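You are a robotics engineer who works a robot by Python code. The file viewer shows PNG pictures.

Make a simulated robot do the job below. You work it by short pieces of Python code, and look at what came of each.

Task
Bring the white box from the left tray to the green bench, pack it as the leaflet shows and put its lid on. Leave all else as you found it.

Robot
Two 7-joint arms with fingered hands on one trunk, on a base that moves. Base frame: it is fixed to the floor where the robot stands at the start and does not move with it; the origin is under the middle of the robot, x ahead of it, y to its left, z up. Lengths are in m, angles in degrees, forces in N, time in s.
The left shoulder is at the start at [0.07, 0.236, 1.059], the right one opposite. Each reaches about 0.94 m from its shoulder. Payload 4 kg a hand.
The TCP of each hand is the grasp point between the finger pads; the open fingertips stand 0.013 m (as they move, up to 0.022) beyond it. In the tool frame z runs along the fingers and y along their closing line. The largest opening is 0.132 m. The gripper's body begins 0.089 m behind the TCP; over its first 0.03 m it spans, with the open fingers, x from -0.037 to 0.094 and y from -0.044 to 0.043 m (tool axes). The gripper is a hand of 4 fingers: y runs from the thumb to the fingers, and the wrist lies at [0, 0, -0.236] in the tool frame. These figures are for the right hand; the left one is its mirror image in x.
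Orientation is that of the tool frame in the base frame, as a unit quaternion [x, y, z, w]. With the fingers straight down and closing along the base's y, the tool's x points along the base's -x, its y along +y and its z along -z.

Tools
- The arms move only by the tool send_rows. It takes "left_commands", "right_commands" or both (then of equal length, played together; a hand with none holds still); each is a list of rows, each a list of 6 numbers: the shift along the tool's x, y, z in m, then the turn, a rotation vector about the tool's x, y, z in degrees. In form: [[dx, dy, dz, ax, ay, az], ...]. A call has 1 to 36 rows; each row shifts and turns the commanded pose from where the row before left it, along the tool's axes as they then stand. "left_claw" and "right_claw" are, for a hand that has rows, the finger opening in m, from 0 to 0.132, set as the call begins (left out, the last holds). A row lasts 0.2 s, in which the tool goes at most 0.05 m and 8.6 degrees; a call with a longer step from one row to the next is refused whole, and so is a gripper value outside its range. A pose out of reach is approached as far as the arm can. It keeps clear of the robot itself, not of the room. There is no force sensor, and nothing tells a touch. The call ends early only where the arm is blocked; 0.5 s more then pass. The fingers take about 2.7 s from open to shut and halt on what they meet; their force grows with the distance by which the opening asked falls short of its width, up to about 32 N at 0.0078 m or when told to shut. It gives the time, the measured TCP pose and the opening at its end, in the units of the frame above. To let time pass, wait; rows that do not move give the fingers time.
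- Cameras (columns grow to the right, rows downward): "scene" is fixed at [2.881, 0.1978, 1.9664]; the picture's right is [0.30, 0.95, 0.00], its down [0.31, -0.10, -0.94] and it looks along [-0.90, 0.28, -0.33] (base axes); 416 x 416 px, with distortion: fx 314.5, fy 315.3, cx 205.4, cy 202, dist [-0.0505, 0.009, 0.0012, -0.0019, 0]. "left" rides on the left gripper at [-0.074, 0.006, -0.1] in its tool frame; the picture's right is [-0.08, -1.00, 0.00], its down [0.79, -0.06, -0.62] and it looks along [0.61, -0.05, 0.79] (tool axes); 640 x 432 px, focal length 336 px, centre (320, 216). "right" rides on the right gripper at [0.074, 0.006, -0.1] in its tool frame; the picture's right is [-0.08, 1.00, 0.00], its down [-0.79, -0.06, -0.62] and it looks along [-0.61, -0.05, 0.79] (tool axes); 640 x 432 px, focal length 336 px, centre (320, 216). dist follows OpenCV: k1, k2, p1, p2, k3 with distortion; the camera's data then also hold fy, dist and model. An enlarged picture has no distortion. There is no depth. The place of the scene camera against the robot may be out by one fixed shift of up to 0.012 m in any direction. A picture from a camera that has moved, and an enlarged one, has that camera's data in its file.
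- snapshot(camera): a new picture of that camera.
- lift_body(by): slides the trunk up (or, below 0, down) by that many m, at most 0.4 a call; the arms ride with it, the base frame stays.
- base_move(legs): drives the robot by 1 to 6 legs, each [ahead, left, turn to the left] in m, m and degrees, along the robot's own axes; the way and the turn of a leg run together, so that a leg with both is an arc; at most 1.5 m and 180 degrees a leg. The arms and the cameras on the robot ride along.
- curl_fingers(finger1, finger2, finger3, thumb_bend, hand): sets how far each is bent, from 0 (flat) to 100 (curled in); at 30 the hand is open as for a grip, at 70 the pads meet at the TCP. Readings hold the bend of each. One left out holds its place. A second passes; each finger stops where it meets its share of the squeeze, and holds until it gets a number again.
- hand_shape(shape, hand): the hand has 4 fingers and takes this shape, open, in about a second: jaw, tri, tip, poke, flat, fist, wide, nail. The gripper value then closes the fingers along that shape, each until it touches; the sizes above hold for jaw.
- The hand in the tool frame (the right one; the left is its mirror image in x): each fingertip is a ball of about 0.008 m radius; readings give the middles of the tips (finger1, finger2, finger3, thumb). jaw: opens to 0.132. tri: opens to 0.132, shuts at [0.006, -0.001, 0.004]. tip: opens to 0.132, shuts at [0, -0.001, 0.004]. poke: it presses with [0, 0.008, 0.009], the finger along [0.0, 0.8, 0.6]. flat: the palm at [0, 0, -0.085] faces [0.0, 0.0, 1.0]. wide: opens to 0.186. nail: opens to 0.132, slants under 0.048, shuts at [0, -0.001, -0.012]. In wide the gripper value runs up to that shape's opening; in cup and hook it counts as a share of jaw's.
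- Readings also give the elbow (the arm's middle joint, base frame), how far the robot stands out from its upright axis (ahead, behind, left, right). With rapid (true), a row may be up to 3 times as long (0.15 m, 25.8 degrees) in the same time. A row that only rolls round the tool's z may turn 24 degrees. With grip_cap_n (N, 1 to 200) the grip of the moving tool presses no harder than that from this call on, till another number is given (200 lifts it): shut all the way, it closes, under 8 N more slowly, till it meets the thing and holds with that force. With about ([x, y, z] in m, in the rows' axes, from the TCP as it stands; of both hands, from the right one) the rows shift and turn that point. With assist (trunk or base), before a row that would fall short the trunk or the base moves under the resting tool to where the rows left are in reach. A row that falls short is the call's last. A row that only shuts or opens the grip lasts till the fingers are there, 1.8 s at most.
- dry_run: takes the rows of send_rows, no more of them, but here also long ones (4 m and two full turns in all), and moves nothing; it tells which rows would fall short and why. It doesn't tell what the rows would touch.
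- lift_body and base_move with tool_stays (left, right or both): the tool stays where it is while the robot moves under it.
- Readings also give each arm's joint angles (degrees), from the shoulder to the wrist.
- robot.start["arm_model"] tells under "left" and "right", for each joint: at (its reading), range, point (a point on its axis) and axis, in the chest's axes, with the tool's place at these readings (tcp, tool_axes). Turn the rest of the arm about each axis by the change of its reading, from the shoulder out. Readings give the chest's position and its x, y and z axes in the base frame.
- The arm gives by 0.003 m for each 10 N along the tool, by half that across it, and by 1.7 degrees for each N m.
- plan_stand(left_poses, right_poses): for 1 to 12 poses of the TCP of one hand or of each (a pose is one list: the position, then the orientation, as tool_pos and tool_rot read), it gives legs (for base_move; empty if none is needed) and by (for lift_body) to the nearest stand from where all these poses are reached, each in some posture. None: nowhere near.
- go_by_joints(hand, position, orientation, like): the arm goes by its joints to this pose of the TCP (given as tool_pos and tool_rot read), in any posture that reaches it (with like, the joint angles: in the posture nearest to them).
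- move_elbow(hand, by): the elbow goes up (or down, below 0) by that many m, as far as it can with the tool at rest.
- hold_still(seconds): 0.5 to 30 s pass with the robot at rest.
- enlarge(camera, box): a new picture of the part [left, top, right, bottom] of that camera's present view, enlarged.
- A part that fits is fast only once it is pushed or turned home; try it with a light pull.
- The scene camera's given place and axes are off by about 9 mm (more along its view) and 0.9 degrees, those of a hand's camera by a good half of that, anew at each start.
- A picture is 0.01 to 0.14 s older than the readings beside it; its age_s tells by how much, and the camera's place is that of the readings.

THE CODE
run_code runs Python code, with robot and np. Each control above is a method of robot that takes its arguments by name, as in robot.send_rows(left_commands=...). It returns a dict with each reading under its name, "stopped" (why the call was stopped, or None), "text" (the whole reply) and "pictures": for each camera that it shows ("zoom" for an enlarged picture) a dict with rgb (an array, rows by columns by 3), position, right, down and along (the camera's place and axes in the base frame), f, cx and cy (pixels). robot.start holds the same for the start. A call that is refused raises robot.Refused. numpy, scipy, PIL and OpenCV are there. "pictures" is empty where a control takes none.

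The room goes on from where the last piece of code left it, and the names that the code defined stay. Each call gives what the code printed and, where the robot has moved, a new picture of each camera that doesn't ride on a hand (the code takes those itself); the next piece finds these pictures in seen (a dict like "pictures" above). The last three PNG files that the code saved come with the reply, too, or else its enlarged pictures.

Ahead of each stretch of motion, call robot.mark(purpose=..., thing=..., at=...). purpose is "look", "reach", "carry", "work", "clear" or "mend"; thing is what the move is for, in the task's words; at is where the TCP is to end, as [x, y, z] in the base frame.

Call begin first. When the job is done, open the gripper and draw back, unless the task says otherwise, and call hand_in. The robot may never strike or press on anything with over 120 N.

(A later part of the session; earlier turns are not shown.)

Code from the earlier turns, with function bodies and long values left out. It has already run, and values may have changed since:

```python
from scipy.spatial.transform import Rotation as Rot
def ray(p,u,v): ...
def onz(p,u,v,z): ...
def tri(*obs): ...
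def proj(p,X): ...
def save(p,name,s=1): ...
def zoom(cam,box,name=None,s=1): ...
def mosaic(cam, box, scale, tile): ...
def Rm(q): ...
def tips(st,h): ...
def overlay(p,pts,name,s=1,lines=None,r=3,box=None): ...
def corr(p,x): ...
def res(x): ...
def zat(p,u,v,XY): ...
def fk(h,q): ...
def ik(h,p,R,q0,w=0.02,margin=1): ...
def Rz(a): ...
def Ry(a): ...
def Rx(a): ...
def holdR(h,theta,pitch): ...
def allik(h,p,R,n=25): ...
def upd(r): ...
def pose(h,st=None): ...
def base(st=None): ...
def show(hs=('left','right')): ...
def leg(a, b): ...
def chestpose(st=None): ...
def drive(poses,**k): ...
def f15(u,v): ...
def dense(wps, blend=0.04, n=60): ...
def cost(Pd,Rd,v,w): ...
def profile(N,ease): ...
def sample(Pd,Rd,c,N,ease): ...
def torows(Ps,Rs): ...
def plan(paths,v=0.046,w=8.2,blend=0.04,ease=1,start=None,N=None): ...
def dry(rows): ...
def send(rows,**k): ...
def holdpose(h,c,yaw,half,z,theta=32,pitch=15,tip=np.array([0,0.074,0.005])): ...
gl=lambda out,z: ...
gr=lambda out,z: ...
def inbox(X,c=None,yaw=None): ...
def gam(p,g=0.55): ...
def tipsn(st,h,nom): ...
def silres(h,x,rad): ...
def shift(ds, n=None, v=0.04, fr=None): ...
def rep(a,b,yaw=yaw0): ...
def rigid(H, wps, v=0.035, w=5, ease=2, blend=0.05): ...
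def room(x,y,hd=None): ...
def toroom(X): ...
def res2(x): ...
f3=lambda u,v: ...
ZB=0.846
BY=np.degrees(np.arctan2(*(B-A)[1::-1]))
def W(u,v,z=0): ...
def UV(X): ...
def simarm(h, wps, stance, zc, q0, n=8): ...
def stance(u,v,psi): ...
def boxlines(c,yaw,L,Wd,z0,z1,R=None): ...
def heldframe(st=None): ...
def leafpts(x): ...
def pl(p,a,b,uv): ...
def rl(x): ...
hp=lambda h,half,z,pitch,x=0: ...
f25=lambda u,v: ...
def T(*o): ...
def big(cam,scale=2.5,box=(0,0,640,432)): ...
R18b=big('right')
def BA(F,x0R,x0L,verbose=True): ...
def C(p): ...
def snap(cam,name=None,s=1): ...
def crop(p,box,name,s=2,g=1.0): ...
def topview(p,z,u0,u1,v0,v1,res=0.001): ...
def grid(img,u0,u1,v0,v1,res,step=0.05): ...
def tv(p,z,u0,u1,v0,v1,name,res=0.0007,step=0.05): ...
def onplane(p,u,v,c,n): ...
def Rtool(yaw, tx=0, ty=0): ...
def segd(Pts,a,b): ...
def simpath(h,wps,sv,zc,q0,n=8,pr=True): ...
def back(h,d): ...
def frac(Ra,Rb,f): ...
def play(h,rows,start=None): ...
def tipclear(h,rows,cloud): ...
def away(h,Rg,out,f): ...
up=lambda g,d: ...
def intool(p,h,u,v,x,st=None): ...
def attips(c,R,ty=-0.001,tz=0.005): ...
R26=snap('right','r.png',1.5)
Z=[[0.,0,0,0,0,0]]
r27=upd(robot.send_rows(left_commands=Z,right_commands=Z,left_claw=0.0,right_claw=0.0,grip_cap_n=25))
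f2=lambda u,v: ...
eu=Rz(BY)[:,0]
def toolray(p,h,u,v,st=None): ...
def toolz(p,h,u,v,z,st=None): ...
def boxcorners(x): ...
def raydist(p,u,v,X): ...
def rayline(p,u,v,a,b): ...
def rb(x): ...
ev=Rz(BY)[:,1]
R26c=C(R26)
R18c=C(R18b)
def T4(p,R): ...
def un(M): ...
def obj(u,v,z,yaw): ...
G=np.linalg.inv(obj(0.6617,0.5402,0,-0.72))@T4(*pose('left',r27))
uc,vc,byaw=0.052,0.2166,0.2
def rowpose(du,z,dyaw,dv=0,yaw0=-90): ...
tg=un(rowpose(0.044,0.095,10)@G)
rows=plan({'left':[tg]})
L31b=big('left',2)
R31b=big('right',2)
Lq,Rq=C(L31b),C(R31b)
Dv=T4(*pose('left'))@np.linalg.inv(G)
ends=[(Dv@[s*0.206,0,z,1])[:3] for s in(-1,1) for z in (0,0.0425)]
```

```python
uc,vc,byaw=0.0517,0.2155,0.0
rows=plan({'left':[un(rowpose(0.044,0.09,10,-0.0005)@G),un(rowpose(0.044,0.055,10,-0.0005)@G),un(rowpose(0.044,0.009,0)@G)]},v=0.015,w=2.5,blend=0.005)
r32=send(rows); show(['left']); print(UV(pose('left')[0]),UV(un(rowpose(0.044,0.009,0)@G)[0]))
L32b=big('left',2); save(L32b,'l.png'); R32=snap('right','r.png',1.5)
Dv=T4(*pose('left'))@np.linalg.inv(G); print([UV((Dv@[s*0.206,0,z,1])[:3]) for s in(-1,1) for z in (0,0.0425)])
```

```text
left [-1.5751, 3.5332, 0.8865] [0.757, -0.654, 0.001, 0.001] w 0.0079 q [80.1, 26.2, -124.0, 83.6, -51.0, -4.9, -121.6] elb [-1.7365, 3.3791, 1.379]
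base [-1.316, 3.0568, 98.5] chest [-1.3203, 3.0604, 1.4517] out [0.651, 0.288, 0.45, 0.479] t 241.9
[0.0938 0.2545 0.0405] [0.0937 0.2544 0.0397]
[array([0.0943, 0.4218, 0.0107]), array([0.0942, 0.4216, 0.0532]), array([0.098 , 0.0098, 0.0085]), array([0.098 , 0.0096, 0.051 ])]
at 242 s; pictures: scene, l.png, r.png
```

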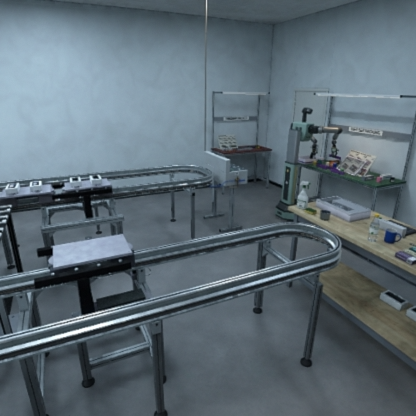

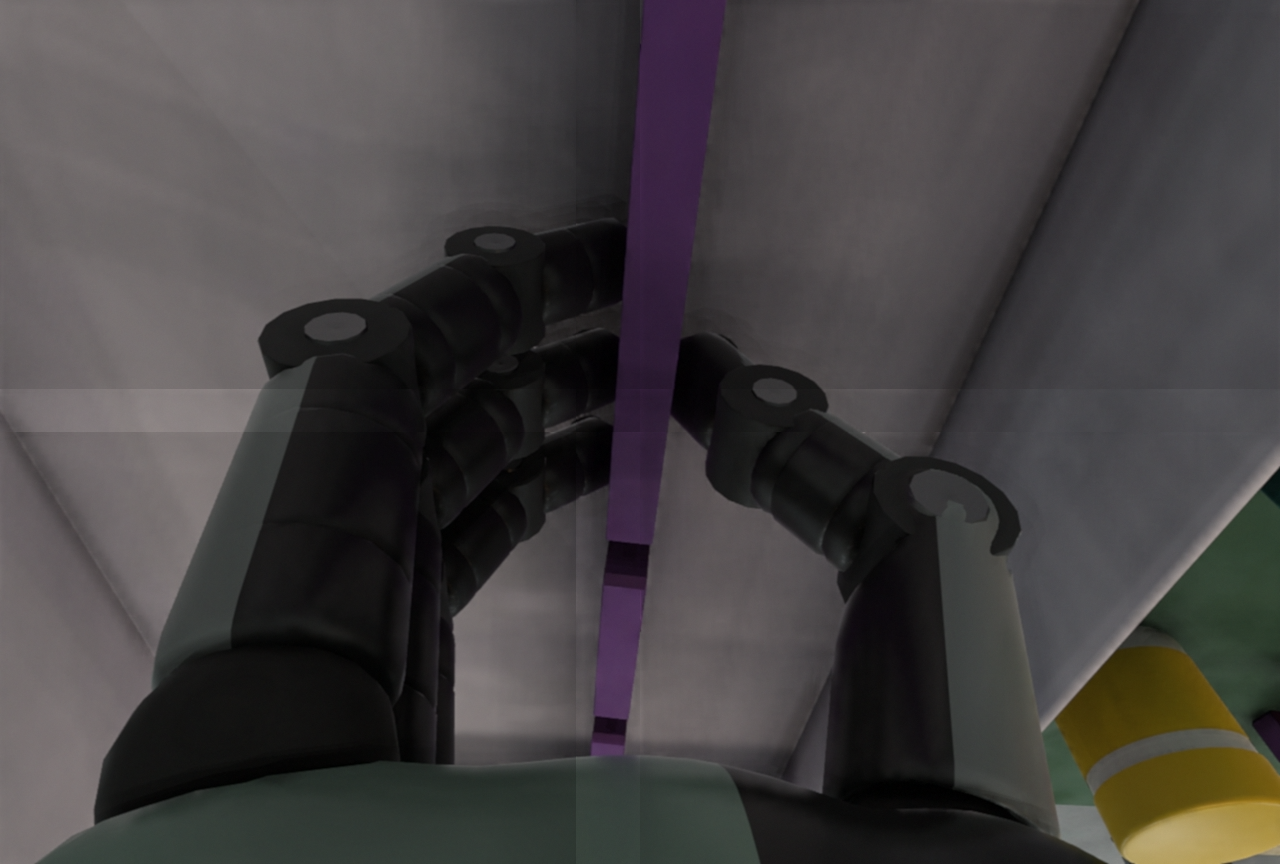

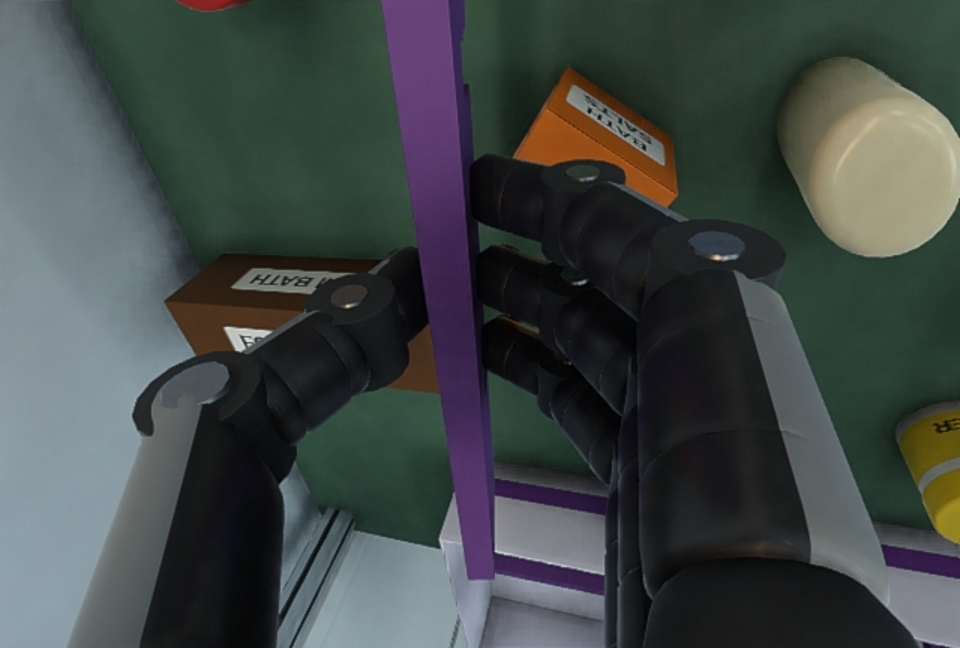

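```python
Lq=C(L32b)
t=[UV(onz(Lq,u,v,ZB+0.052))[:2] for u,v in [(642,0),(725,0),(607,541),(650,543),(594,717),(627,718)]]; print(t,[(t[i]+t[i+1])/2 for i in (0,2,4)])
print('floor R',[UV(onz(Lq,u,v,ZB+0.003))[:2] for u,v in [(1141,0),(932,455),(785,773)]],'L',[UV(onz(Lq,u,v,ZB+0.003))[:2] for u,v in [(0,413),(152,655)]],'top R',[UV(onz(Lq,u,v,ZB+0.08))[:2] for u,v in [(1279,467),(1042,731)]])
print([toolz(Lq,'left',u,v,-0.0118) for u,v in [(642,0),(725,0),(607,541),(650,543),(594,717),(627,718)]])
print(np.degrees(Rot.from_matrix(Rtool(-90).T@pose('left')[1]).as_rotvec()))
```

```text
[array([0.088 , 0.3218]), array([0.0984, 0.3226]), array([0.0886, 0.2228]), array([0.098 , 0.2229]), array([0.0887, 0.1505]), array([0.098 , 0.1507])] [array([0.0932, 0.3222]), array([0.0933, 0.2228]), array([0.0933, 0.1506])]
floor R [array([0.1817, 0.3248]), array([0.1812, 0.2134]), array([0.18  , 0.0198])] L [array([-0.0793,  0.2074]), array([-0.0791,  0.0933])] top R [array([0.1823, 0.2759]), array([0.1814, 0.2029])]
[array([-0.0672,  0.0053, -0.0118]), array([-0.068 , -0.0051, -0.0118]), array([ 0.0314,  0.0054, -0.0118]), array([ 0.0313, -0.0039, -0.0118]), array([ 0.103 ,  0.0059, -0.0118]), array([ 0.1029, -0.0033, -0.0118])]
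[-0.0112  0.1616 -0.4514]
at 242 s; pictures: none, as the robot has not moved
```

```python
r33=send(shift({'left':eu*0.0007+np.array([0,0,-0.0075])},n=2)); print(UV(pose('left')[0]),np.degrees(Rot.from_matrix(Rtool(-90).T@pose('left')[1]).as_rotvec()))
L33=snap('left','l0.png',1.5)
robot.mark(purpose='clear',thing='long divider',at=(pose('left')[0]+[0,0,0.1]).tolist())
r34=upd(robot.send_rows(left_commands=Z,left_claw=0.028)); print(UV(pose('left')[0]),r34['left_grip_width'])
r35=send(shift({'left':np.array([0,0,0.1])},fr=[0.1,0.25,0.35,0.2,0.1])); print(UV(pose('left')[0]))
L35b=big('left',2); save(L35b,'l.png')
```

```text
[0.0948 0.2545 0.0333] [-0.0112  0.1616 -0.4514]
[0.0929 0.2544 0.0316] 0.0267
[0.0945 0.2543 0.132 ]
at 246 s; pictures: scene, l0.png, l.png
```

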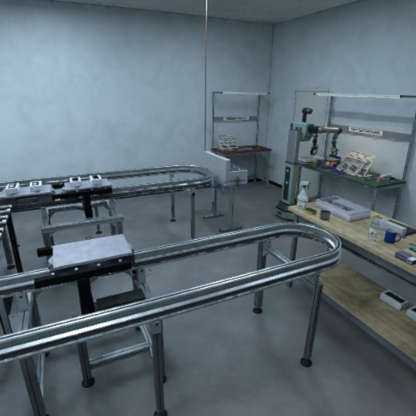

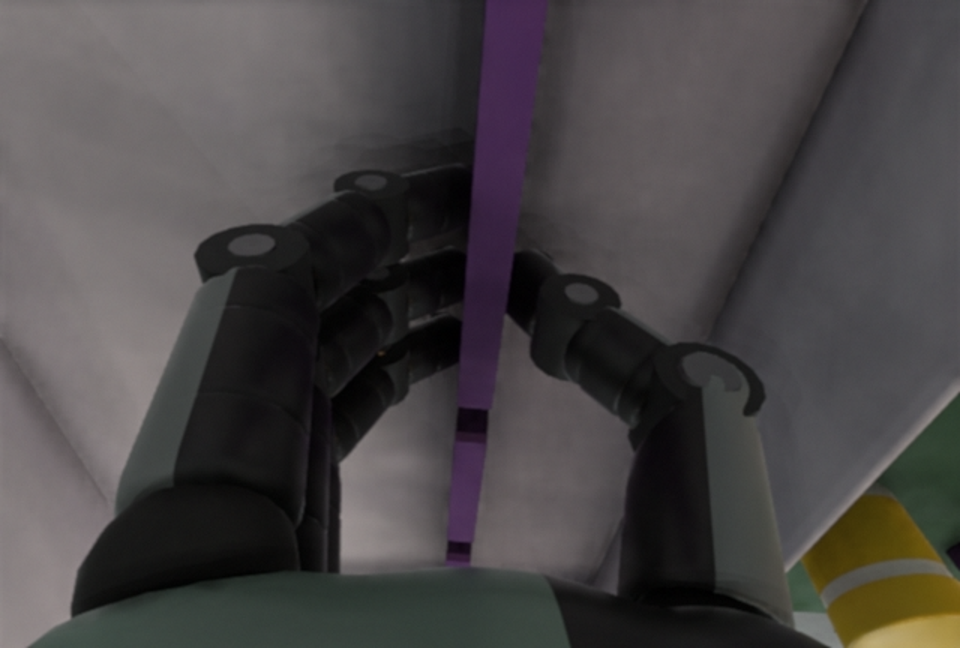

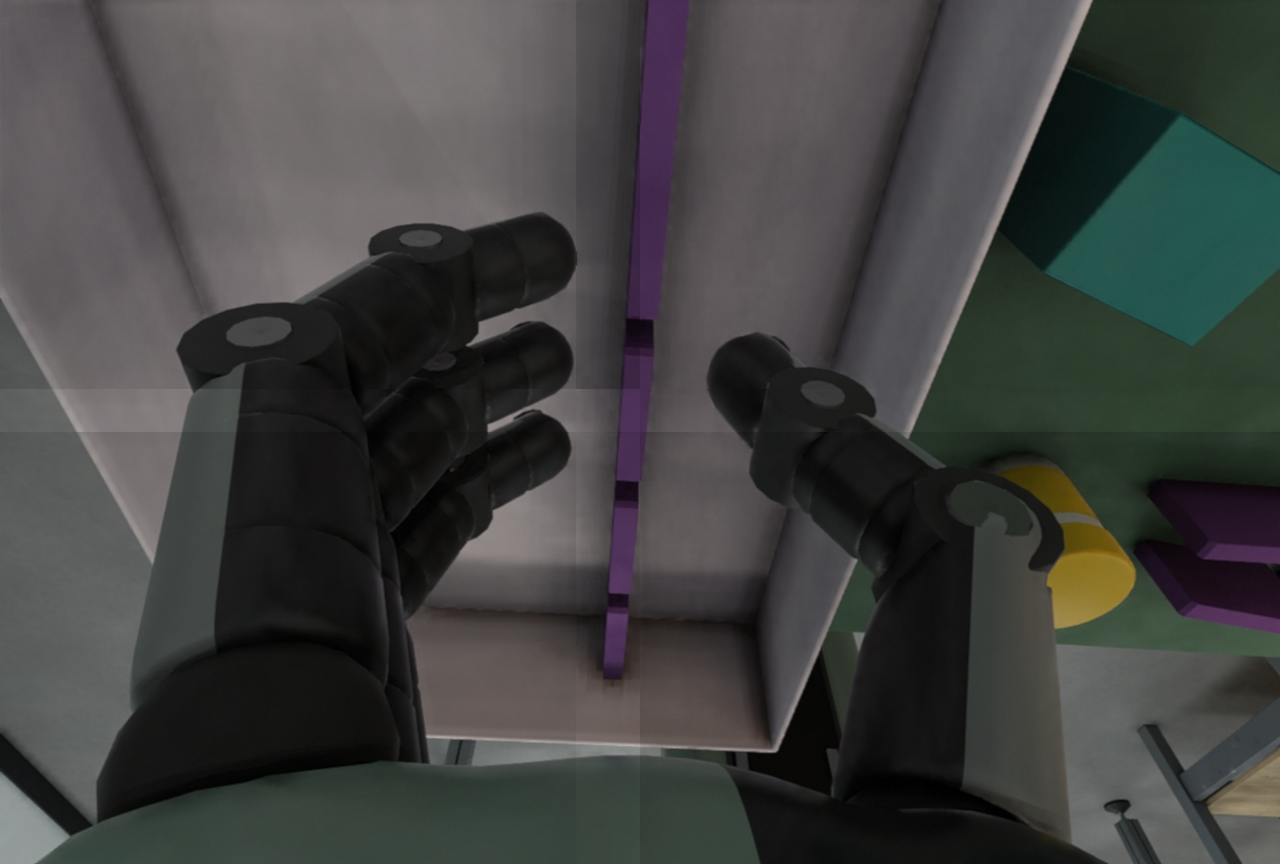

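```python
Lq=C(L35b)
def mid(p,pairs,z): return np.array([(UV(onz(p,*a,ZB+z))[:2]+UV(onz(p,*b,ZB+z))[:2])/2 for a,b in pairs])
print(mid(Lq,[((648,0),(689,0)),((627,319),(658,320)),((622,356),(654,357)),((615,480),(641,481)),((613,506),(638,507)),((608,593),(631,594)),((606,613),(628,614)),((602,678),(623,679))],0.0455))
print('width',UV(onz(Lq,648,0,ZB+0.0455))-UV(onz(Lq,689,0,ZB+0.0455)))
print('top R',[UV(onz(Lq,u,v,ZB+0.08))[:2] for u,v in [(1093,0),(912,440),(777,751)]],'top L',[UV(onz(Lq,u,v,ZB+0.08))[:2] for u,v in [(0,297),(152,563)]],'front',UV(onz(Lq,430,742,ZB+0.08)))
print('floor R',[UV(onz(Lq,u,v,ZB+0.005))[:2] for u,v in [(942,0),(833,358),(755,624)]],'L',[UV(onz(Lq,u,v,ZB+0.005))[:2] for u,v in [(91,0),(205,310)]])
print('long1 left end',[UV(onz(Lq,u,v,ZB+0.0425)) for u,v in [(1203,559),(1210,543)]])
q0=r35['left_joint angles']
for st_ in [(0.45,-0.25,90),(0.5,-0.25,90),(0.40,-0.27,75),(0.36,-0.27,65)]:
    print(st_); simpath('left',[(W(0.52,0.128,0.12),Rtool(0)),(W(0.52,0.128,0.032),Rtool(0))],stance(*st_),1.45,[94,25,-125,95,-55,0,-45])
for st_ in [(0.12,-0.29,90),(0.18,-0.28,90),(0.2,-0.28,100)]:
    print(st_); simpath('right',[(W(0.052,0.215,0.13),Rtool(0)),(W(0.052,0.215,0.033),Rtool(0)),(W(0.052,0.07,0.033),Rtool(0)),(W(0.49,0.07,0.033),Rtool(0)),(W(0.84,0.03,0.033),Rtool(0))],stance(*st_),1.45,r35['right_joint angles'])
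```

```text
[[0.0954 0.3111]
 [0.0958 0.2215]
 [0.0954 0.2071]
 [0.0955 0.1492]
 [0.0954 0.1347]
 [0.0961 0.0784]
 [0.0957 0.0634]
 [0.0963 0.0077]]
width [-0.0102 -0.0008  0.    ]
top R [array([0.1807, 0.3208]), array([0.1813, 0.2046]), array([0.1789, 0.006 ])] top L [array([-0.0776,  0.2342]), array([-0.0773,  0.1267])] front [0.0088 0.0015 0.08  ]
floor R [array([0.1787, 0.3133]), array([0.1777, 0.1872]), array([0.1781, 0.0051])] L [array([-0.0756,  0.2944]), array([-0.0753,  0.1904])]
long1 left end [array([0.3541, 0.1188, 0.0425]), array([0.351 , 0.129 , 0.0425])]
(0.45, -0.25, 90)
   left [  83.   -4. -114.   94.  -67.   -9.    8.] err 0.0 elb [0.26 0.16 0.55] j5 [0.52 0.14 0.43] j6 [0.52 0.13 0.36] leaf clr 0.19
   left [  74.   -6. -121.   82.  -59.  -12.   -0.] err 0.0 elb [0.28 0.14 0.49] j5 [0.52 0.14 0.35] j6 [0.52 0.13 0.27] leaf clr 0.163
(0.5, -0.25, 90)
   left [  84.    4. -116.  102.  -65.  -11.    7.] err 0.0 elb [0.27 0.17 0.55] j5 [0.52 0.14 0.43] j6 [0.52 0.13 0.36] leaf clr 0.19
   left [  75.    1. -122.   90.  -57.  -15.   -1.] err 0.0 elb [0.28 0.15 0.5 ] j5 [0.52 0.15 0.34] j6 [0.52 0.13 0.27] leaf clr 0.163
(0.4, -0.27, 75)
   left [  83.    6. -114.   96.  -66.   -9.   15.] err 0.0 elb [0.27 0.19 0.55] j5 [0.52 0.14 0.43] j6 [0.52 0.13 0.36] leaf clr 0.19
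   left [  74.    3. -120.   84.  -58.  -12.    7.] err 0.0 elb [0.29 0.18 0.5 ] j5 [0.52 0.14 0.35] j6 [0.52 0.13 0.27] leaf clr 0.163
(0.36, -0.27, 65)
   left [  83.   12. -114.   98.  -66.  -10.   21.] err 0.0 elb [0.28 0.22 0.55] j5 [0.52 0.14 0.43] j6 [0.52 0.13 0.36] leaf clr 0.18
   left [  75.    8. -119.   86.  -58.  -13.   13.] err 0.0 elb [0.29 0.2  0.5 ] j5 [0.52 0.15 0.34] j6 [0.52 0.13 0.27] leaf clr 0.163
(0.12, -0.29, 90)
   right [  83.   -5. -112.   69.  -67.    1.  -14.] err 0.0 elb [0.29 0.12 0.55] j5 [0.05 0.21 0.44] j6 [0.05 0.21 0.37] leaf clr 0.35
   right [  73.  -11. -120.   54.  -59.    1.  -21.] err 0.0 elb [0.26 0.1  0.49] j5 [0.05 0.21 0.35] j6 [0.05 0.21 0.27] leaf clr 0.519
   right [  71.   -5. -118.   85.  -62.  -17.    0.] err 0.0 elb [0.3  0.1  0.48] j5 [0.05 0.09 0.34] j6 [0.05 0.07 0.27] leaf clr 0.496
   right [  85.   59. -139.  107.  -38.  -16.  -49.] err 0.0 elb [ 0.64 -0.03  0.56] j5 [0.51 0.08 0.34] j6 [0.49 0.07 0.27] leaf clr 0.227
   right [  79.   72. -146.   59.  -26.   25.  -86.] err 0.0 elb [ 0.68 -0.1   0.56] j5 [0.81 0.03 0.34] j6 [0.84 0.03 0.27] leaf clr 0.167
(0.18, -0.28, 90)
   right [  82.  -15. -113.   59.  -68.    4.  -14.] err 0.0 elb [0.3  0.11 0.55] j5 [0.05 0.21 0.44] j6 [0.05 0.21 0.37] leaf clr 0.297
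   right [  69.  -22. -120.   39.  -61.    4.  -23.] err 0.1 elb [0.26 0.08 0.48] j5 [0.05 0.21 0.35] j6 [0.05 0.21 0.27] leaf clr 0.521
   right [  68.  -14. -116.   75.  -65.  -15.    0.] err 0.0 elb [0.31 0.09 0.47] j5 [0.05 0.09 0.35] j6 [0.05 0.07 0.27] leaf clr 0.494
   right [  82.   53. -135.  111.  -41.  -21.  -40.] err 0.0 elb [0.68 0.01 0.55] j5 [0.51 0.09 0.34] j6 [0.49 0.07 0.27] leaf clr 0.227
   right [  86.   78. -145.   75.  -32.   12.  -86.] err 0.0 elb [ 0.75 -0.12  0.57] j5 [0.82 0.03 0.35] j6 [0.84 0.03 0.27] leaf clr 0.167
(0.2, -0.28, 100)
   right [  82.   -4. -111.   68.  -68.    0.   -6.] err 0.0 elb [0.31 0.16 0.55] j5 [0.05 0.21 0.44] j6 [0.05 0.21 0.37] leaf clr 0.372
   right [  72.  -10. -118.   53.  -60.    1.  -13.] err 0.0 elb [0.28 0.13 0.49] j5 [0.05 0.21 0.35] j6 [0.05 0.21 0.27] leaf clr 0.489
   right [  70.   -7. -116.   80.  -64.  -16.    8.] err 0.0 elb [0.3  0.13 0.47] j5 [0.05 0.09 0.34] j6 [0.05 0.07 0.27] leaf clr 0.479
   right [  81.   63. -139.  117.  -37.  -26.  -38.] err 0.0 elb [0.69 0.05 0.55] j5 [0.51 0.1  0.34] j6 [0.49 0.07 0.27] leaf clr 0.227
   right [  84.   94. -144.   80.  -31.    9.  -89.] err 0.0 elb [ 0.76 -0.12  0.58] j5 [0.83 0.03 0.35] j6 [0.84 0.03 0.27] leaf clr 0.167
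at 246 s; pictures: none, as the robot has not moved
```

```python
rows=plan({'left':[(W(0.358,0.128,0.135),Rtool(-0.5))],'right':[(W(0.64,0.03,0.19),Rtool(0))]}); d=dry(rows)
assert 'every row is in reach' in d['text']
robot.mark(purpose='reach',thing='long divider',at=W(0.5235,0.128,0.032).tolist())
r36=send(rows,left_claw=0.024)
R36b=big('right',2)
r37=drive([stance(0.45,-0.253,90.5)]); show(); print(UV(pose('left')[0]),UV(pose('right')[0]))
L37b=big('left',2);R37b=big('right',2); save(L37b,'l.png');save(R37b,'r.png')
```

```text
12 rows: every row is in reach
left fingertips at the last pose, as now bent (base frame): [[-1.315, 3.42, 0.975], [-1.292, 3.423, 0.974], [-1.269, 3.426, 0.975], [-1.298, 3.468, 0.976]]
right fingertips at the last pose, as now bent (base frame): [[-0.98, 3.378, 1.03], [-1.002, 3.376, 1.03], [-1.025, 3.372, 1.03], [-1.006, 3.397, 1.031]]
legs [[-0.0, -0.165, 0.021]]
left [-1.1356, 3.4687, 0.9809] [0.998, 0.069, -0.004, -0.001] w 0.0252 q [82.5, -4.2, -110.9, 93.6, -70.4, -9.1, 7.1] elb [-1.4002, 3.4568, 1.3958]
right [-0.8448, 3.4102, 1.0344] [0.998, 0.069, -0.001, -0.001] w 0.0043 q [99.6, 84.6, -126.0, 138.7, -71.0, -19.2, -38.9] elb [-0.6094, 3.2884, 1.4441]
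base [-1.1606, 3.0779, 98.3] chest [-1.1571, 3.0834, 1.4503] out [0.476, 0.288, 0.292, 0.657] t 250.7
[0.5202 0.1303 0.1349] [0.8002 0.0324 0.1884]
at 251 s; pictures: scene, l.png, r.png
```

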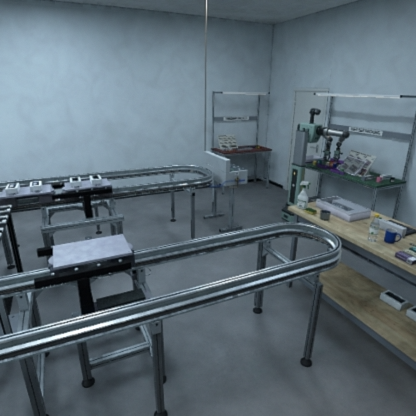

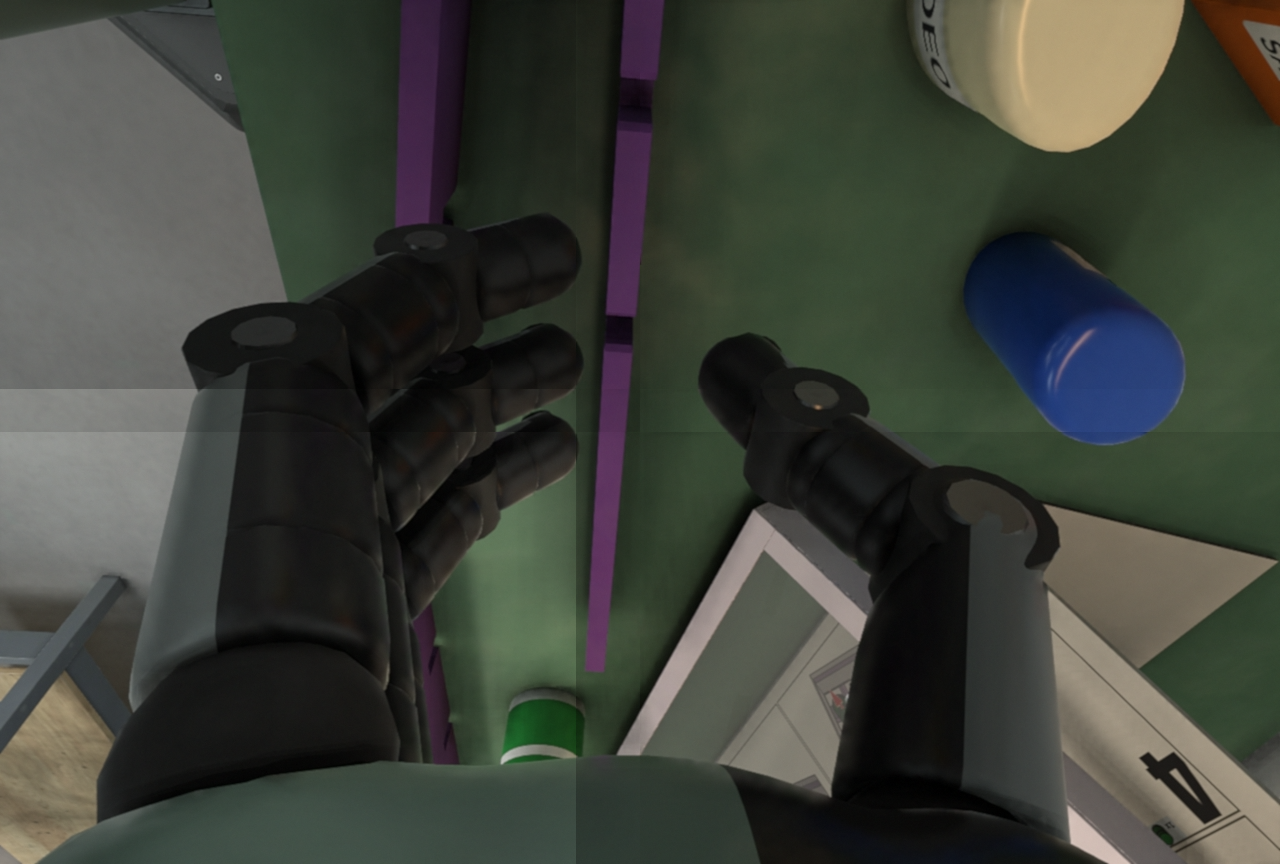

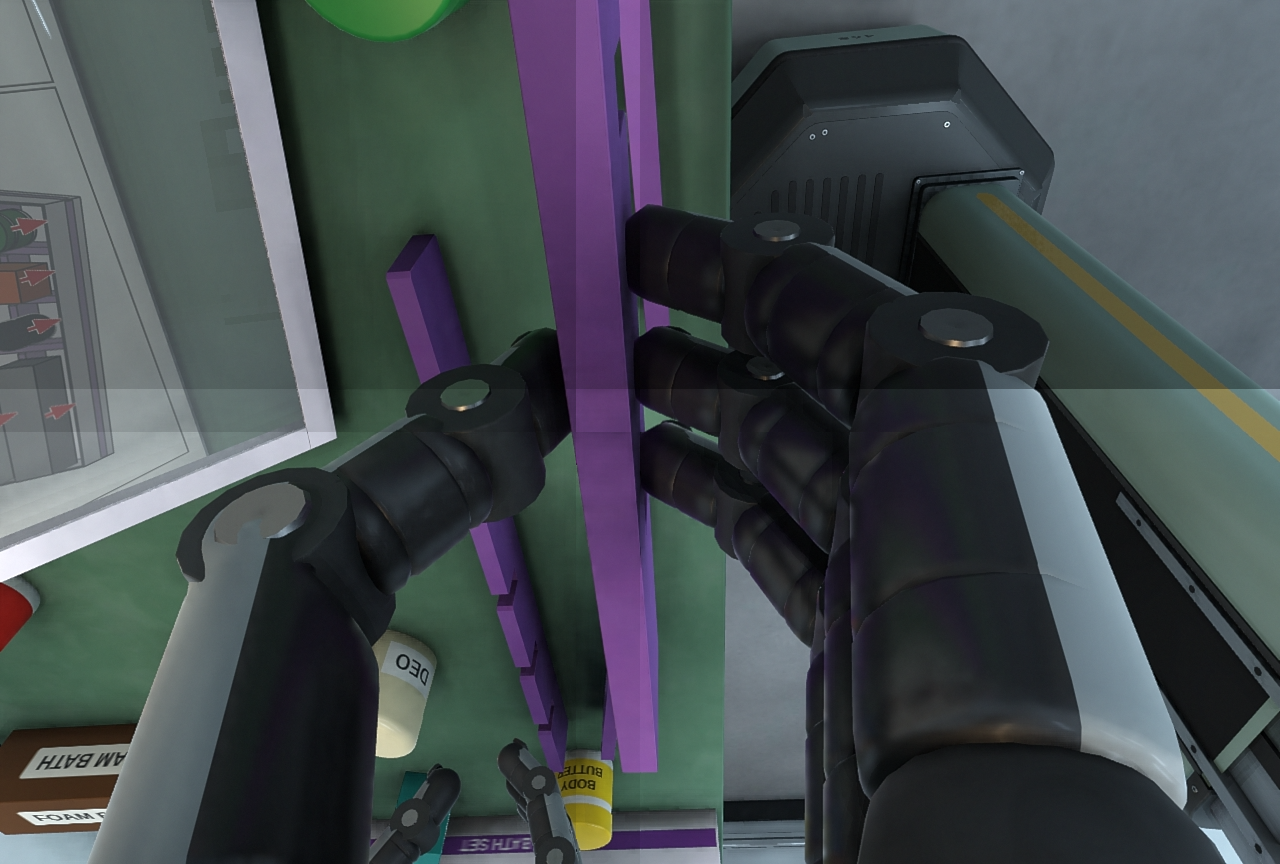

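```python
Lq=C(L37b);Rq=C(R37b)
m=mid(Lq,[((624,0),(664,0)),((620,78),(657,80)),((616,129),(652,131)),((606,316),(636,317)),((604,350),(633,351)),((586,671),(604,672))],0.0425); print(m)
print(T((Lq,604,672),(Rq,387,273)),T((Lq,586,671),(Rq,410,272)))
pf=np.polyfit(m[:,0],m[:,1],1); yaw1=np.degrees(np.arctan(pf[0])); ug=(m[2,0]+m[3,0])/2; vg=np.polyval(pf,ug); uc1=(m[3,0]+m[4,0])/2-0.001; print(yaw1,ug,vg,uc1)
gL=attips(W(ug,vg,0.027),Rtool(yaw1))
rows=plan({'left':[up(gL,0.04),gL]},v=0.025,blend=0.01,ease=2)
r38=send(rows); print(UV(pose('left')[0]),UV(gL[0]))
L38=snap('left','l0.png',1.5)
```

```text
[[0.4614 0.1293]
 [0.4797 0.1292]
 [0.4929 0.1288]
 [0.5525 0.1285]
 [0.5658 0.1283]
 [0.7616 0.1265]]
(array([0.7639, 0.1322, 0.0416]), [0.0011, 0.0011]) (array([0.7636, 0.1228, 0.0417]), [0.0012, 0.0012])
-0.5364292826164022 0.5226717681853817 0.12870471467611772 0.5581309464609909
[0.5225 0.1289 0.0332] [0.5227 0.1277 0.032 ]
at 252 s; pictures: scene, l0.png
```

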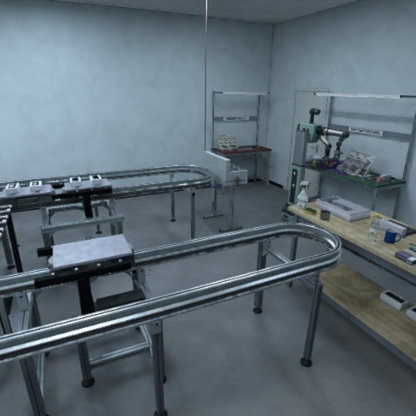

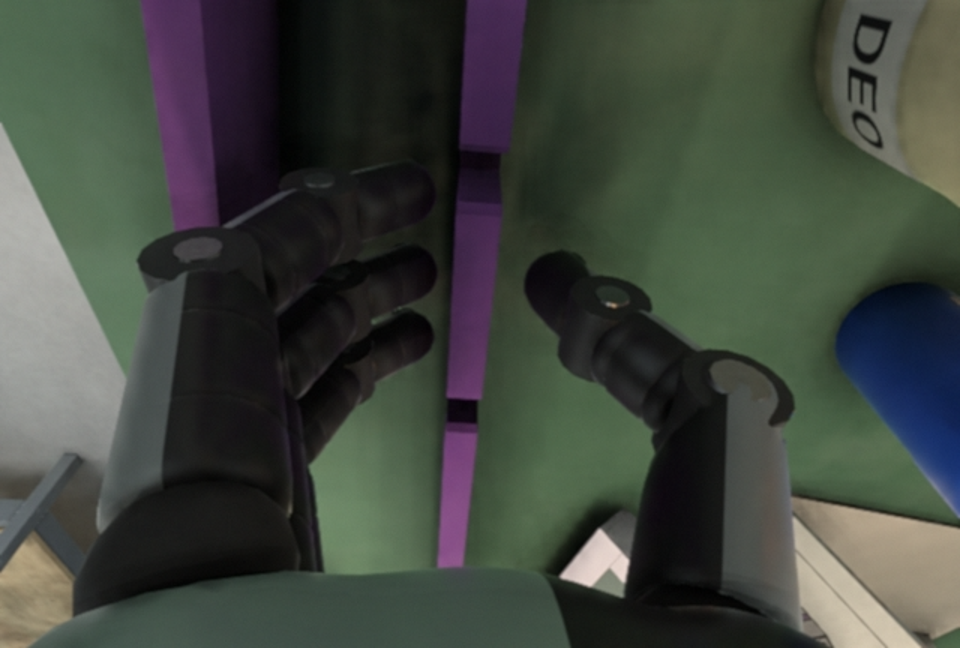

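```python
r39=upd(robot.send_rows(left_commands=Z,left_claw=0.0)); print(r39['left_fingertips'],r39['left_grip_width'],UV(pose('left')[0]))
L39=snap('left')
uc1=0.5578
G=np.linalg.inv(obj(uc1,np.polyval(pf,uc1),0,yaw1))@T4(*pose('left',r39)); print(G[:3,3])
robot.mark(purpose='carry',thing='long divider',at=un(rowpose(-0.044,0.003,0,yaw0=90)@G)[0].tolist())
r40=send(shift({'left':np.array([0,0,0.105])},fr=[0.1,0.2,0.3,0.25,0.15]))
L40=snap('left','l0.png',1.5)
r41=drive([stance(0.10,-0.30,90)]); print(UV(base()[:2]),UV(pose('left')[0]),UV(pose('right')[0]))
L41b=big('left',2);R41b=big('right',2); save(L41b,'l.png');save(R41b,'r.png')
```

```text
[[-0.0229, 0.0116, 0.005], [-0.0005, 0.0114, 0.0053], [0.0224, 0.0099, 0.005], [-0.0004, -0.011, 0.0029]] 0.0065 [0.5225 0.1291 0.0336]
[-0.0353  0.0004  0.0336]
legs [[-0.046, 0.344, -0.56]]
[ 0.1028 -0.2995  0.    ] [0.182  0.0783 0.1367] [ 0.4601 -0.0163  0.1886]
at 259 s; pictures: scene, l0.png, l.png, r.png
```

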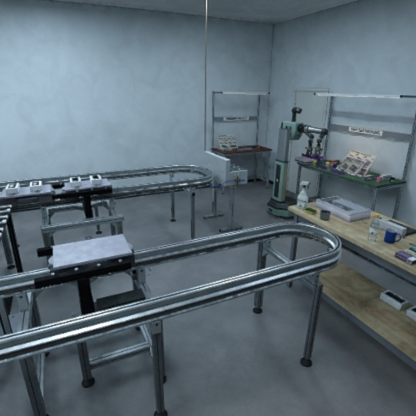

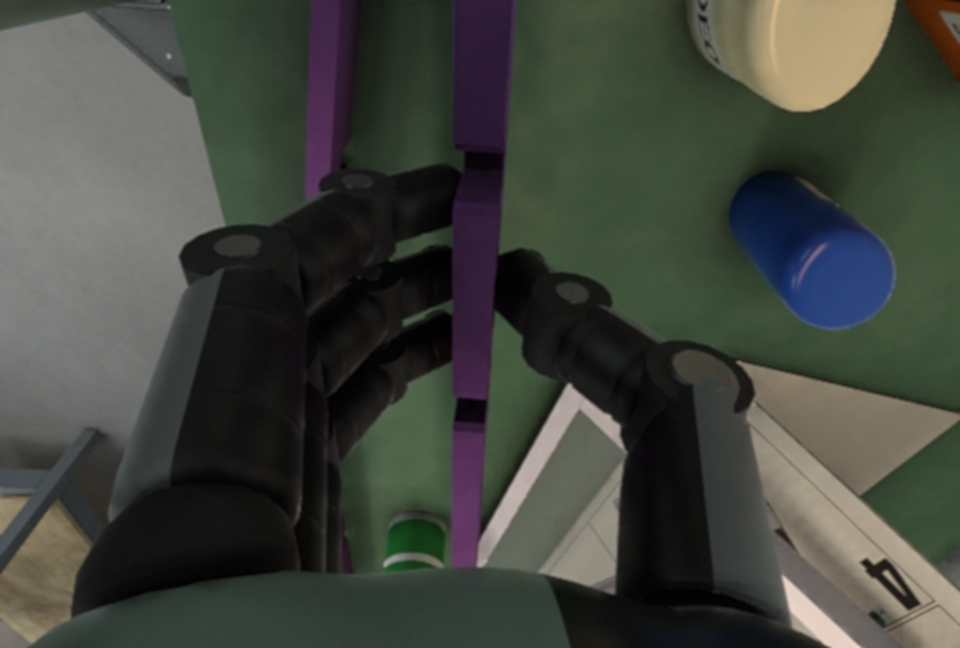

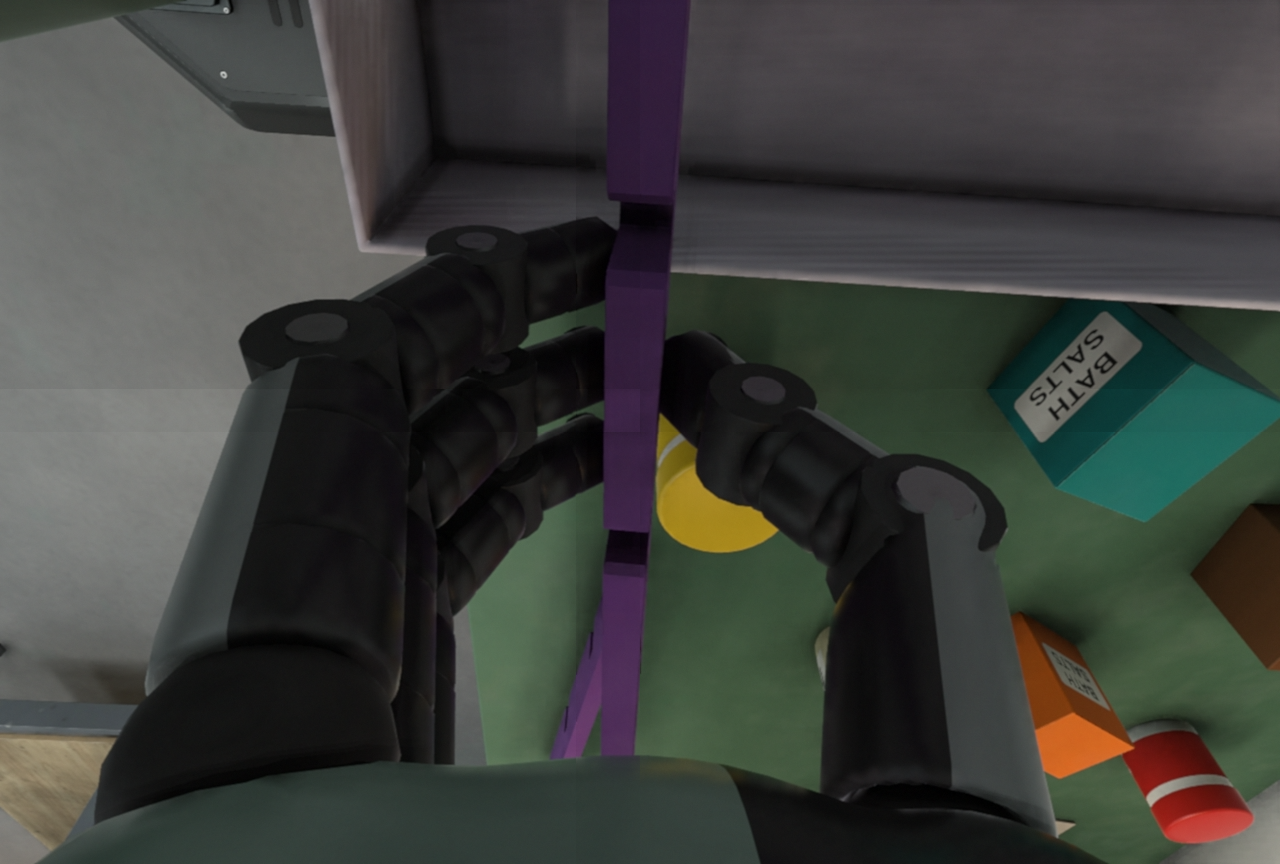

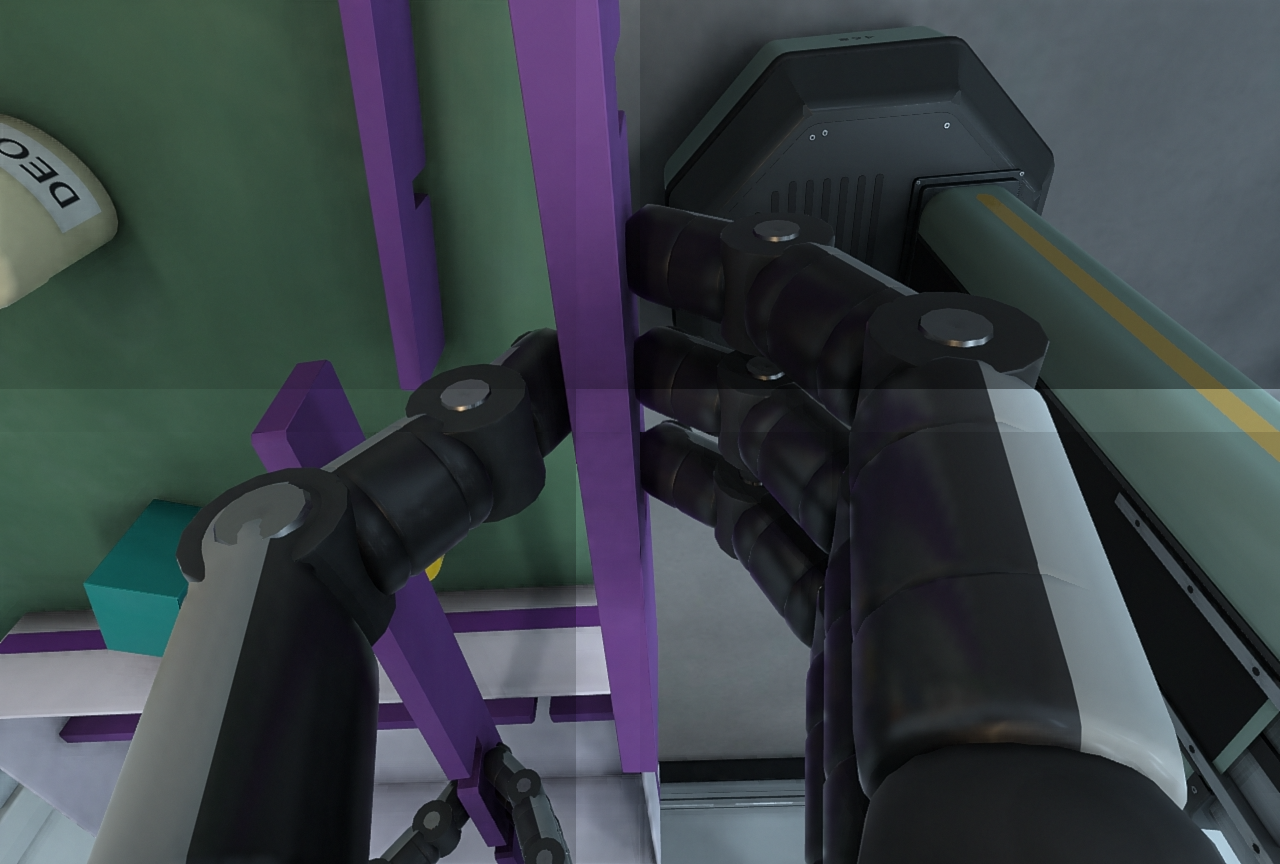

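```python
Lq=C(L41b);Rq=C(R41b)
def midt(p,h,pairs,z): return np.array([(toolz(p,h,*a,z)+toolz(p,h,*b,z))[:2]/2 for a,b in pairs]),[round(np.linalg.norm(toolz(p,h,*a,z)-toolz(p,h,*b,z)),4) for a,b in pairs]
prs=[((610,0),(689,0)),((608,193),(674,198)),((606,285),(667,288)),((604,528),(649,531)),((604,574),(646,576)),((602,755),(635,755))]
print(midt(Lq,'left',prs,-0.009))
print('slot bottom',toolz(Lq,'left',620,225,0.012),toolz(Lq,'left',672,227,0.012))
uend=UV(pose('left')[0])[0]+0.0353+0.206
print([UV(onplane(Rq,u,v,W(uend-du,0,0),eu)) for u,v,du in [(296,363,0),(331,360,0),(253,434,0),(286,431,0)]],UV(pose('left')[0]),np.degrees(Rot.from_matrix(Rtool(0).T@pose('left')[1]).as_rotvec()))
print('box fr',UV(onz(Lq,359,251,ZB+0.08)),UV(onz(Lq,1279,309,ZB+0.08)),UV(onz(Lq,309,0,ZB+0.08)),'floor',UV(onz(Lq,434,156,ZB+0.005)))
```

```text
(array([[-0.0681,  0.0019],
       [-0.0429,  0.0011],
       [-0.0278,  0.0007],
       [ 0.0298, -0.0012],
       [ 0.0449, -0.0018],
       [ 0.1293, -0.0049]]), [np.float64(0.0102), np.float64(0.0101), np.float64(0.0102), np.float64(0.0099), np.float64(0.0098), np.float64(0.0102)])
slot bottom [-0.0301  0.0041  0.012 ] [-0.0305 -0.0057  0.012 ]
[array([0.4233, 0.096 , 0.106 ]), array([0.4233, 0.0845, 0.1055]), array([0.4233, 0.0922, 0.1444]), array([0.4233, 0.0829, 0.1438])] [0.182  0.0783 0.1367] [0.2128 0.2444 0.4459]
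box fr [0.1805 0.0062 0.08  ] [0.1808 0.2586 0.08  ] [0.1246 0.0062 0.08  ] floor [0.1775 0.0082 0.005 ]
at 259 s; pictures: none, as the robot has not moved
```

```python
def regrip(G,x,y,slope):
    D=np.linalg.inv(G); ax=D[:3,0]*np.sign(D[0,0]); cur=np.degrees(np.arctan2(ax[1],ax[0]))
    D[:3,:3]=Rz(np.degrees(np.arctan(slope))-cur)@D[:3,:3]; D[0,3]=x;D[1,3]=y; return np.linalg.inv(D)
G=regrip(G,0.0363,-0.0004-0.0345*0.0363-0.0025,-0.0345)
uc,vc=0.0516,0.216
tg=un(rowpose(-0.044,0.095,-10,yaw0=90)@G); print(UV(tg[0]))
rows=plan({'left':[tg]}); d=dry(rows)
assert 'every row is in reach' in d['text']
r42=send(rows); show(['left']); print(UV(pose('left')[0]))
L42b=big('left',2);R42b=big('right',2); save(L42b,'l.png');save(R42b,'r.png')
```

```text
[0.0042 0.1795 0.1286]
11 rows: every row is in reach
left fingertips at the last pose, as now bent (base frame): [[-1.643, 3.423, 0.97], [-1.643, 3.446, 0.97], [-1.642, 3.469, 0.97], [-1.665, 3.448, 0.972]]
left [-1.6561, 3.4472, 0.9753] [0.733, 0.68, -0.003, -0.002] w 0.006 q [78.7, 23.9, -103.5, 94.5, -73.0, -11.9, 57.4] elb [-1.8921, 3.3195, 1.3763]
base [-1.4899, 2.9857, 98.5] chest [-1.4879, 2.9861, 1.4496] out [0.559, 0.288, 0.42, 0.653] t 261.3
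[0.0017 0.1805 0.1293]
at 261 s; pictures: scene, l.png, r.png
```

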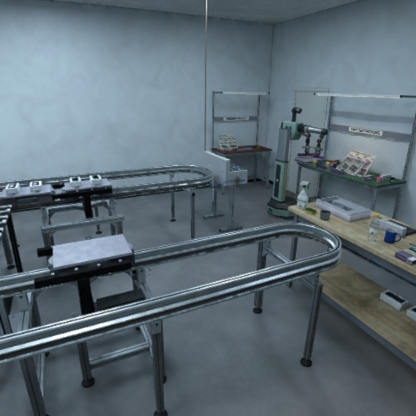

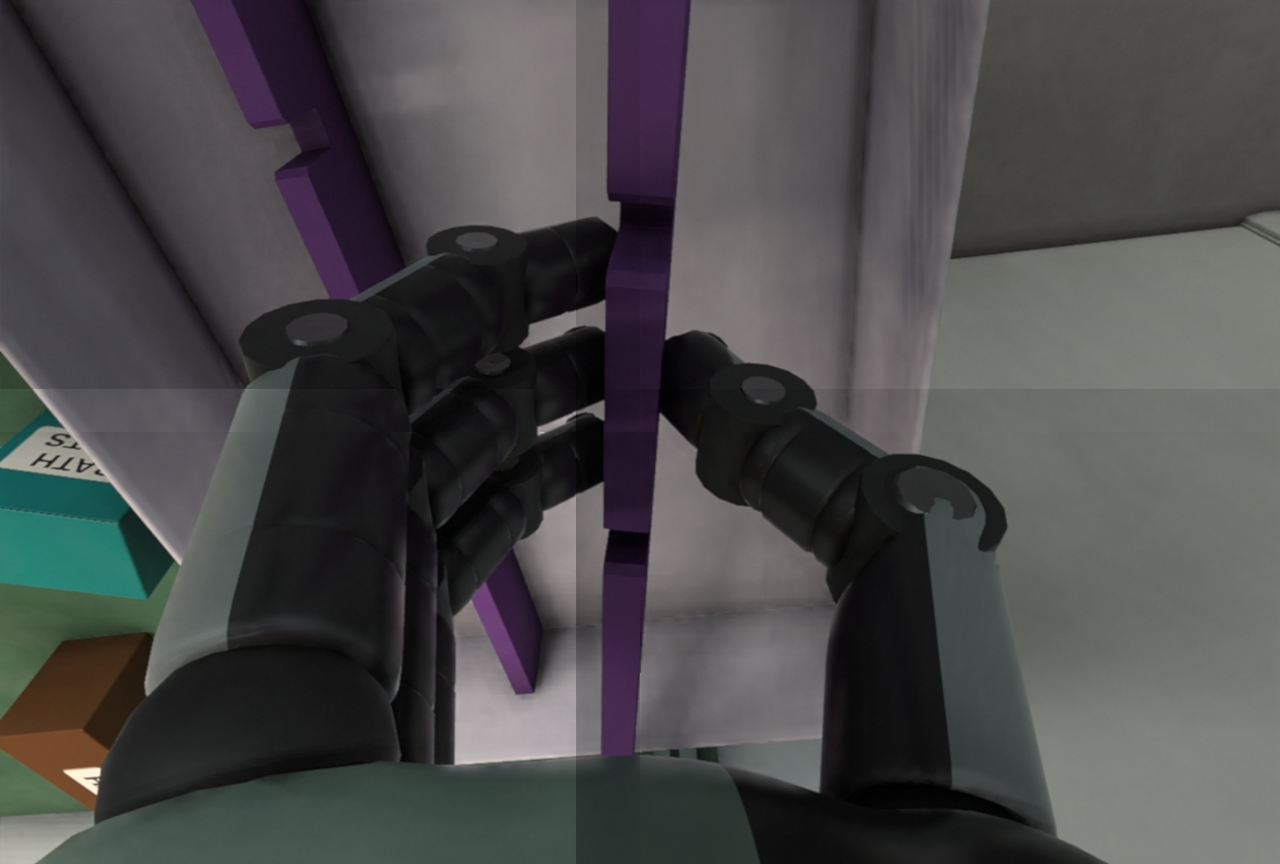

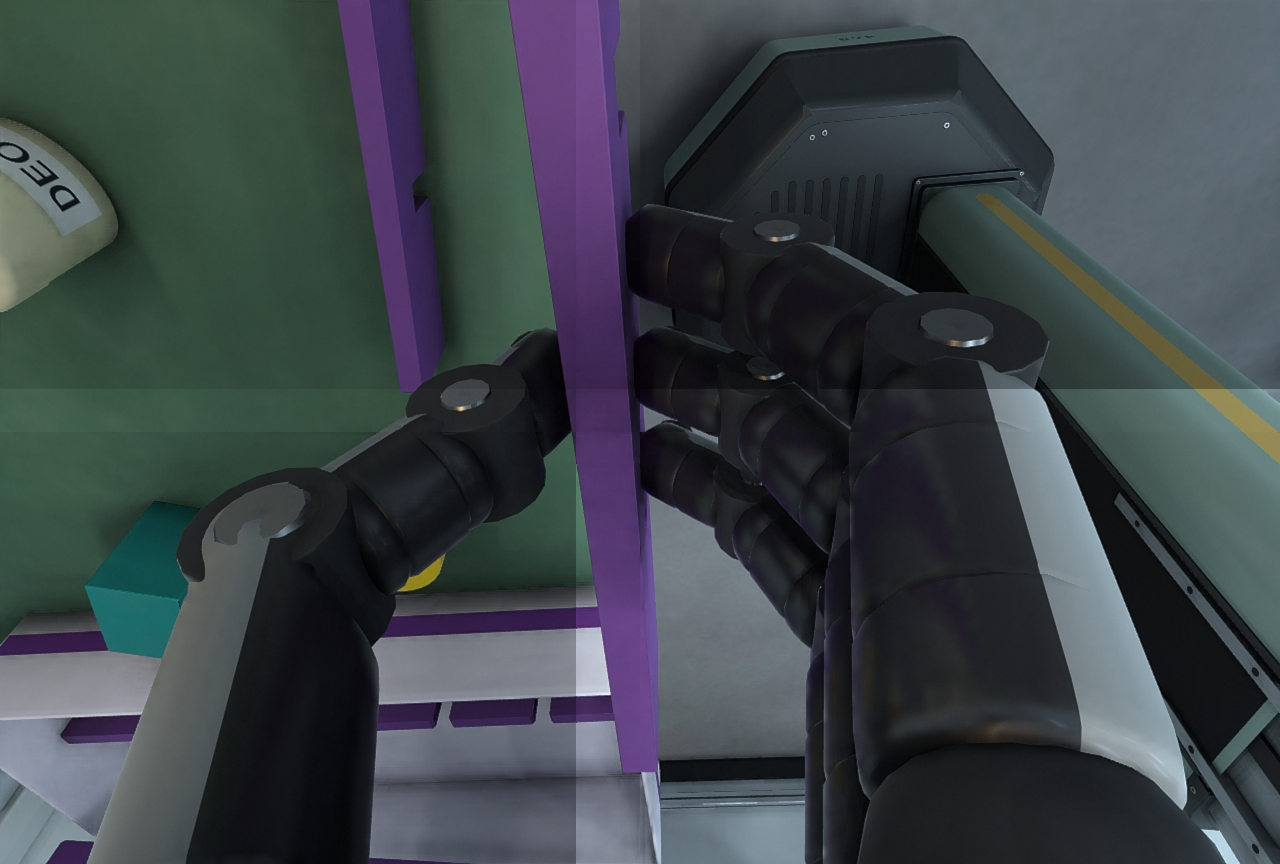

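```python
Lq=C(L42b)
print(mid(Lq,[((191,0),(234,0)),((249,124),(283,120)),((276,180),(309,175)),((515,694),(535,692))],0.0455))
print('slot bottom',[UV(onz(Lq,u,v,ZB+0.0245))[:2] for u,v in [(318,108),(329,146),(302,151)]])
print('top L',[UV(onz(Lq,u,v,ZB+0.08))[:2] for u,v in [(990,0),(921,453)]],'top R',[UV(onz(Lq,u,v,ZB+0.08))[:2] for u,v in [(0,352),(179,565)]],'back',[UV(onz(Lq,u,v,ZB+0.08))[:2] for u,v in [(640,752),(820,740)]])
Dv=T4(*pose('left'))@np.linalg.inv(G); print([UV((Dv@[s*0.206,0,z,1])[:3]) for s in(-1,1) for z in (0,0.0425)])
```

```text
[[0.0979 0.109 ]
 [0.0982 0.1373]
 [0.0977 0.1523]
 [0.0964 0.4221]]
slot bottom [array([0.0923, 0.1392]), array([0.0936, 0.1499]), array([0.1025, 0.1501])]
top L [array([-0.0777,  0.1304]), array([-0.0777,  0.2519])] top R [array([0.181 , 0.1779]), array([0.1808, 0.2675])] back [array([0.0356, 0.4254]), array([-0.0506,  0.4267])]
[array([-0.0315,  0.0141,  0.0964]), array([-0.0313,  0.0142,  0.1389]), array([0.0416, 0.4196, 0.0948]), array([0.0418, 0.4197, 0.1373])]
at 261 s; pictures: none, as the robot has not moved
```

```python
rp=lambda z,dy,du=-0.044,dv=0:un(rowpose(du,z,dy,dv,yaw0=90)@G)
rows=plan({'left':[rp(0.09,-10),rp(0.055,-10),rp(0.010,0)]},v=0.015,w=2.5,blend=0.005)
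r43=send(rows); show(['left']); print(UV(pose('left')[0]),UV(rp(0.010,0)[0]))
L43b=big('left',2); save(L43b,'l.png')
Dv=T4(*pose('left'))@np.linalg.inv(G); print([UV((Dv@[s*0.206,0,z,1])[:3]) for s in(-1,1) for z in (0,0.0425)])
```

```text
left [-1.6438, 3.4469, 0.8906] [0.667, 0.745, 0.001, -0.003] w 0.006 q [70.0, 19.7, -106.4, 83.5, -64.5, -16.6, 60.7] elb [-1.8648, 3.3164, 1.3228]
base [-1.4899, 2.9858, 98.5] chest [-1.4874, 2.9862, 1.4493] out [0.562, 0.288, 0.4, 0.654] t 263.2
[0.0139 0.1785 0.0446] [0.0106 0.1795 0.0436]
[array([0.0121, 0.0091, 0.0104]), array([0.012 , 0.009 , 0.0529]), array([0.0092, 0.4211, 0.0119]), array([0.0091, 0.4209, 0.0544])]
at 263 s; pictures: scene, l.png
```

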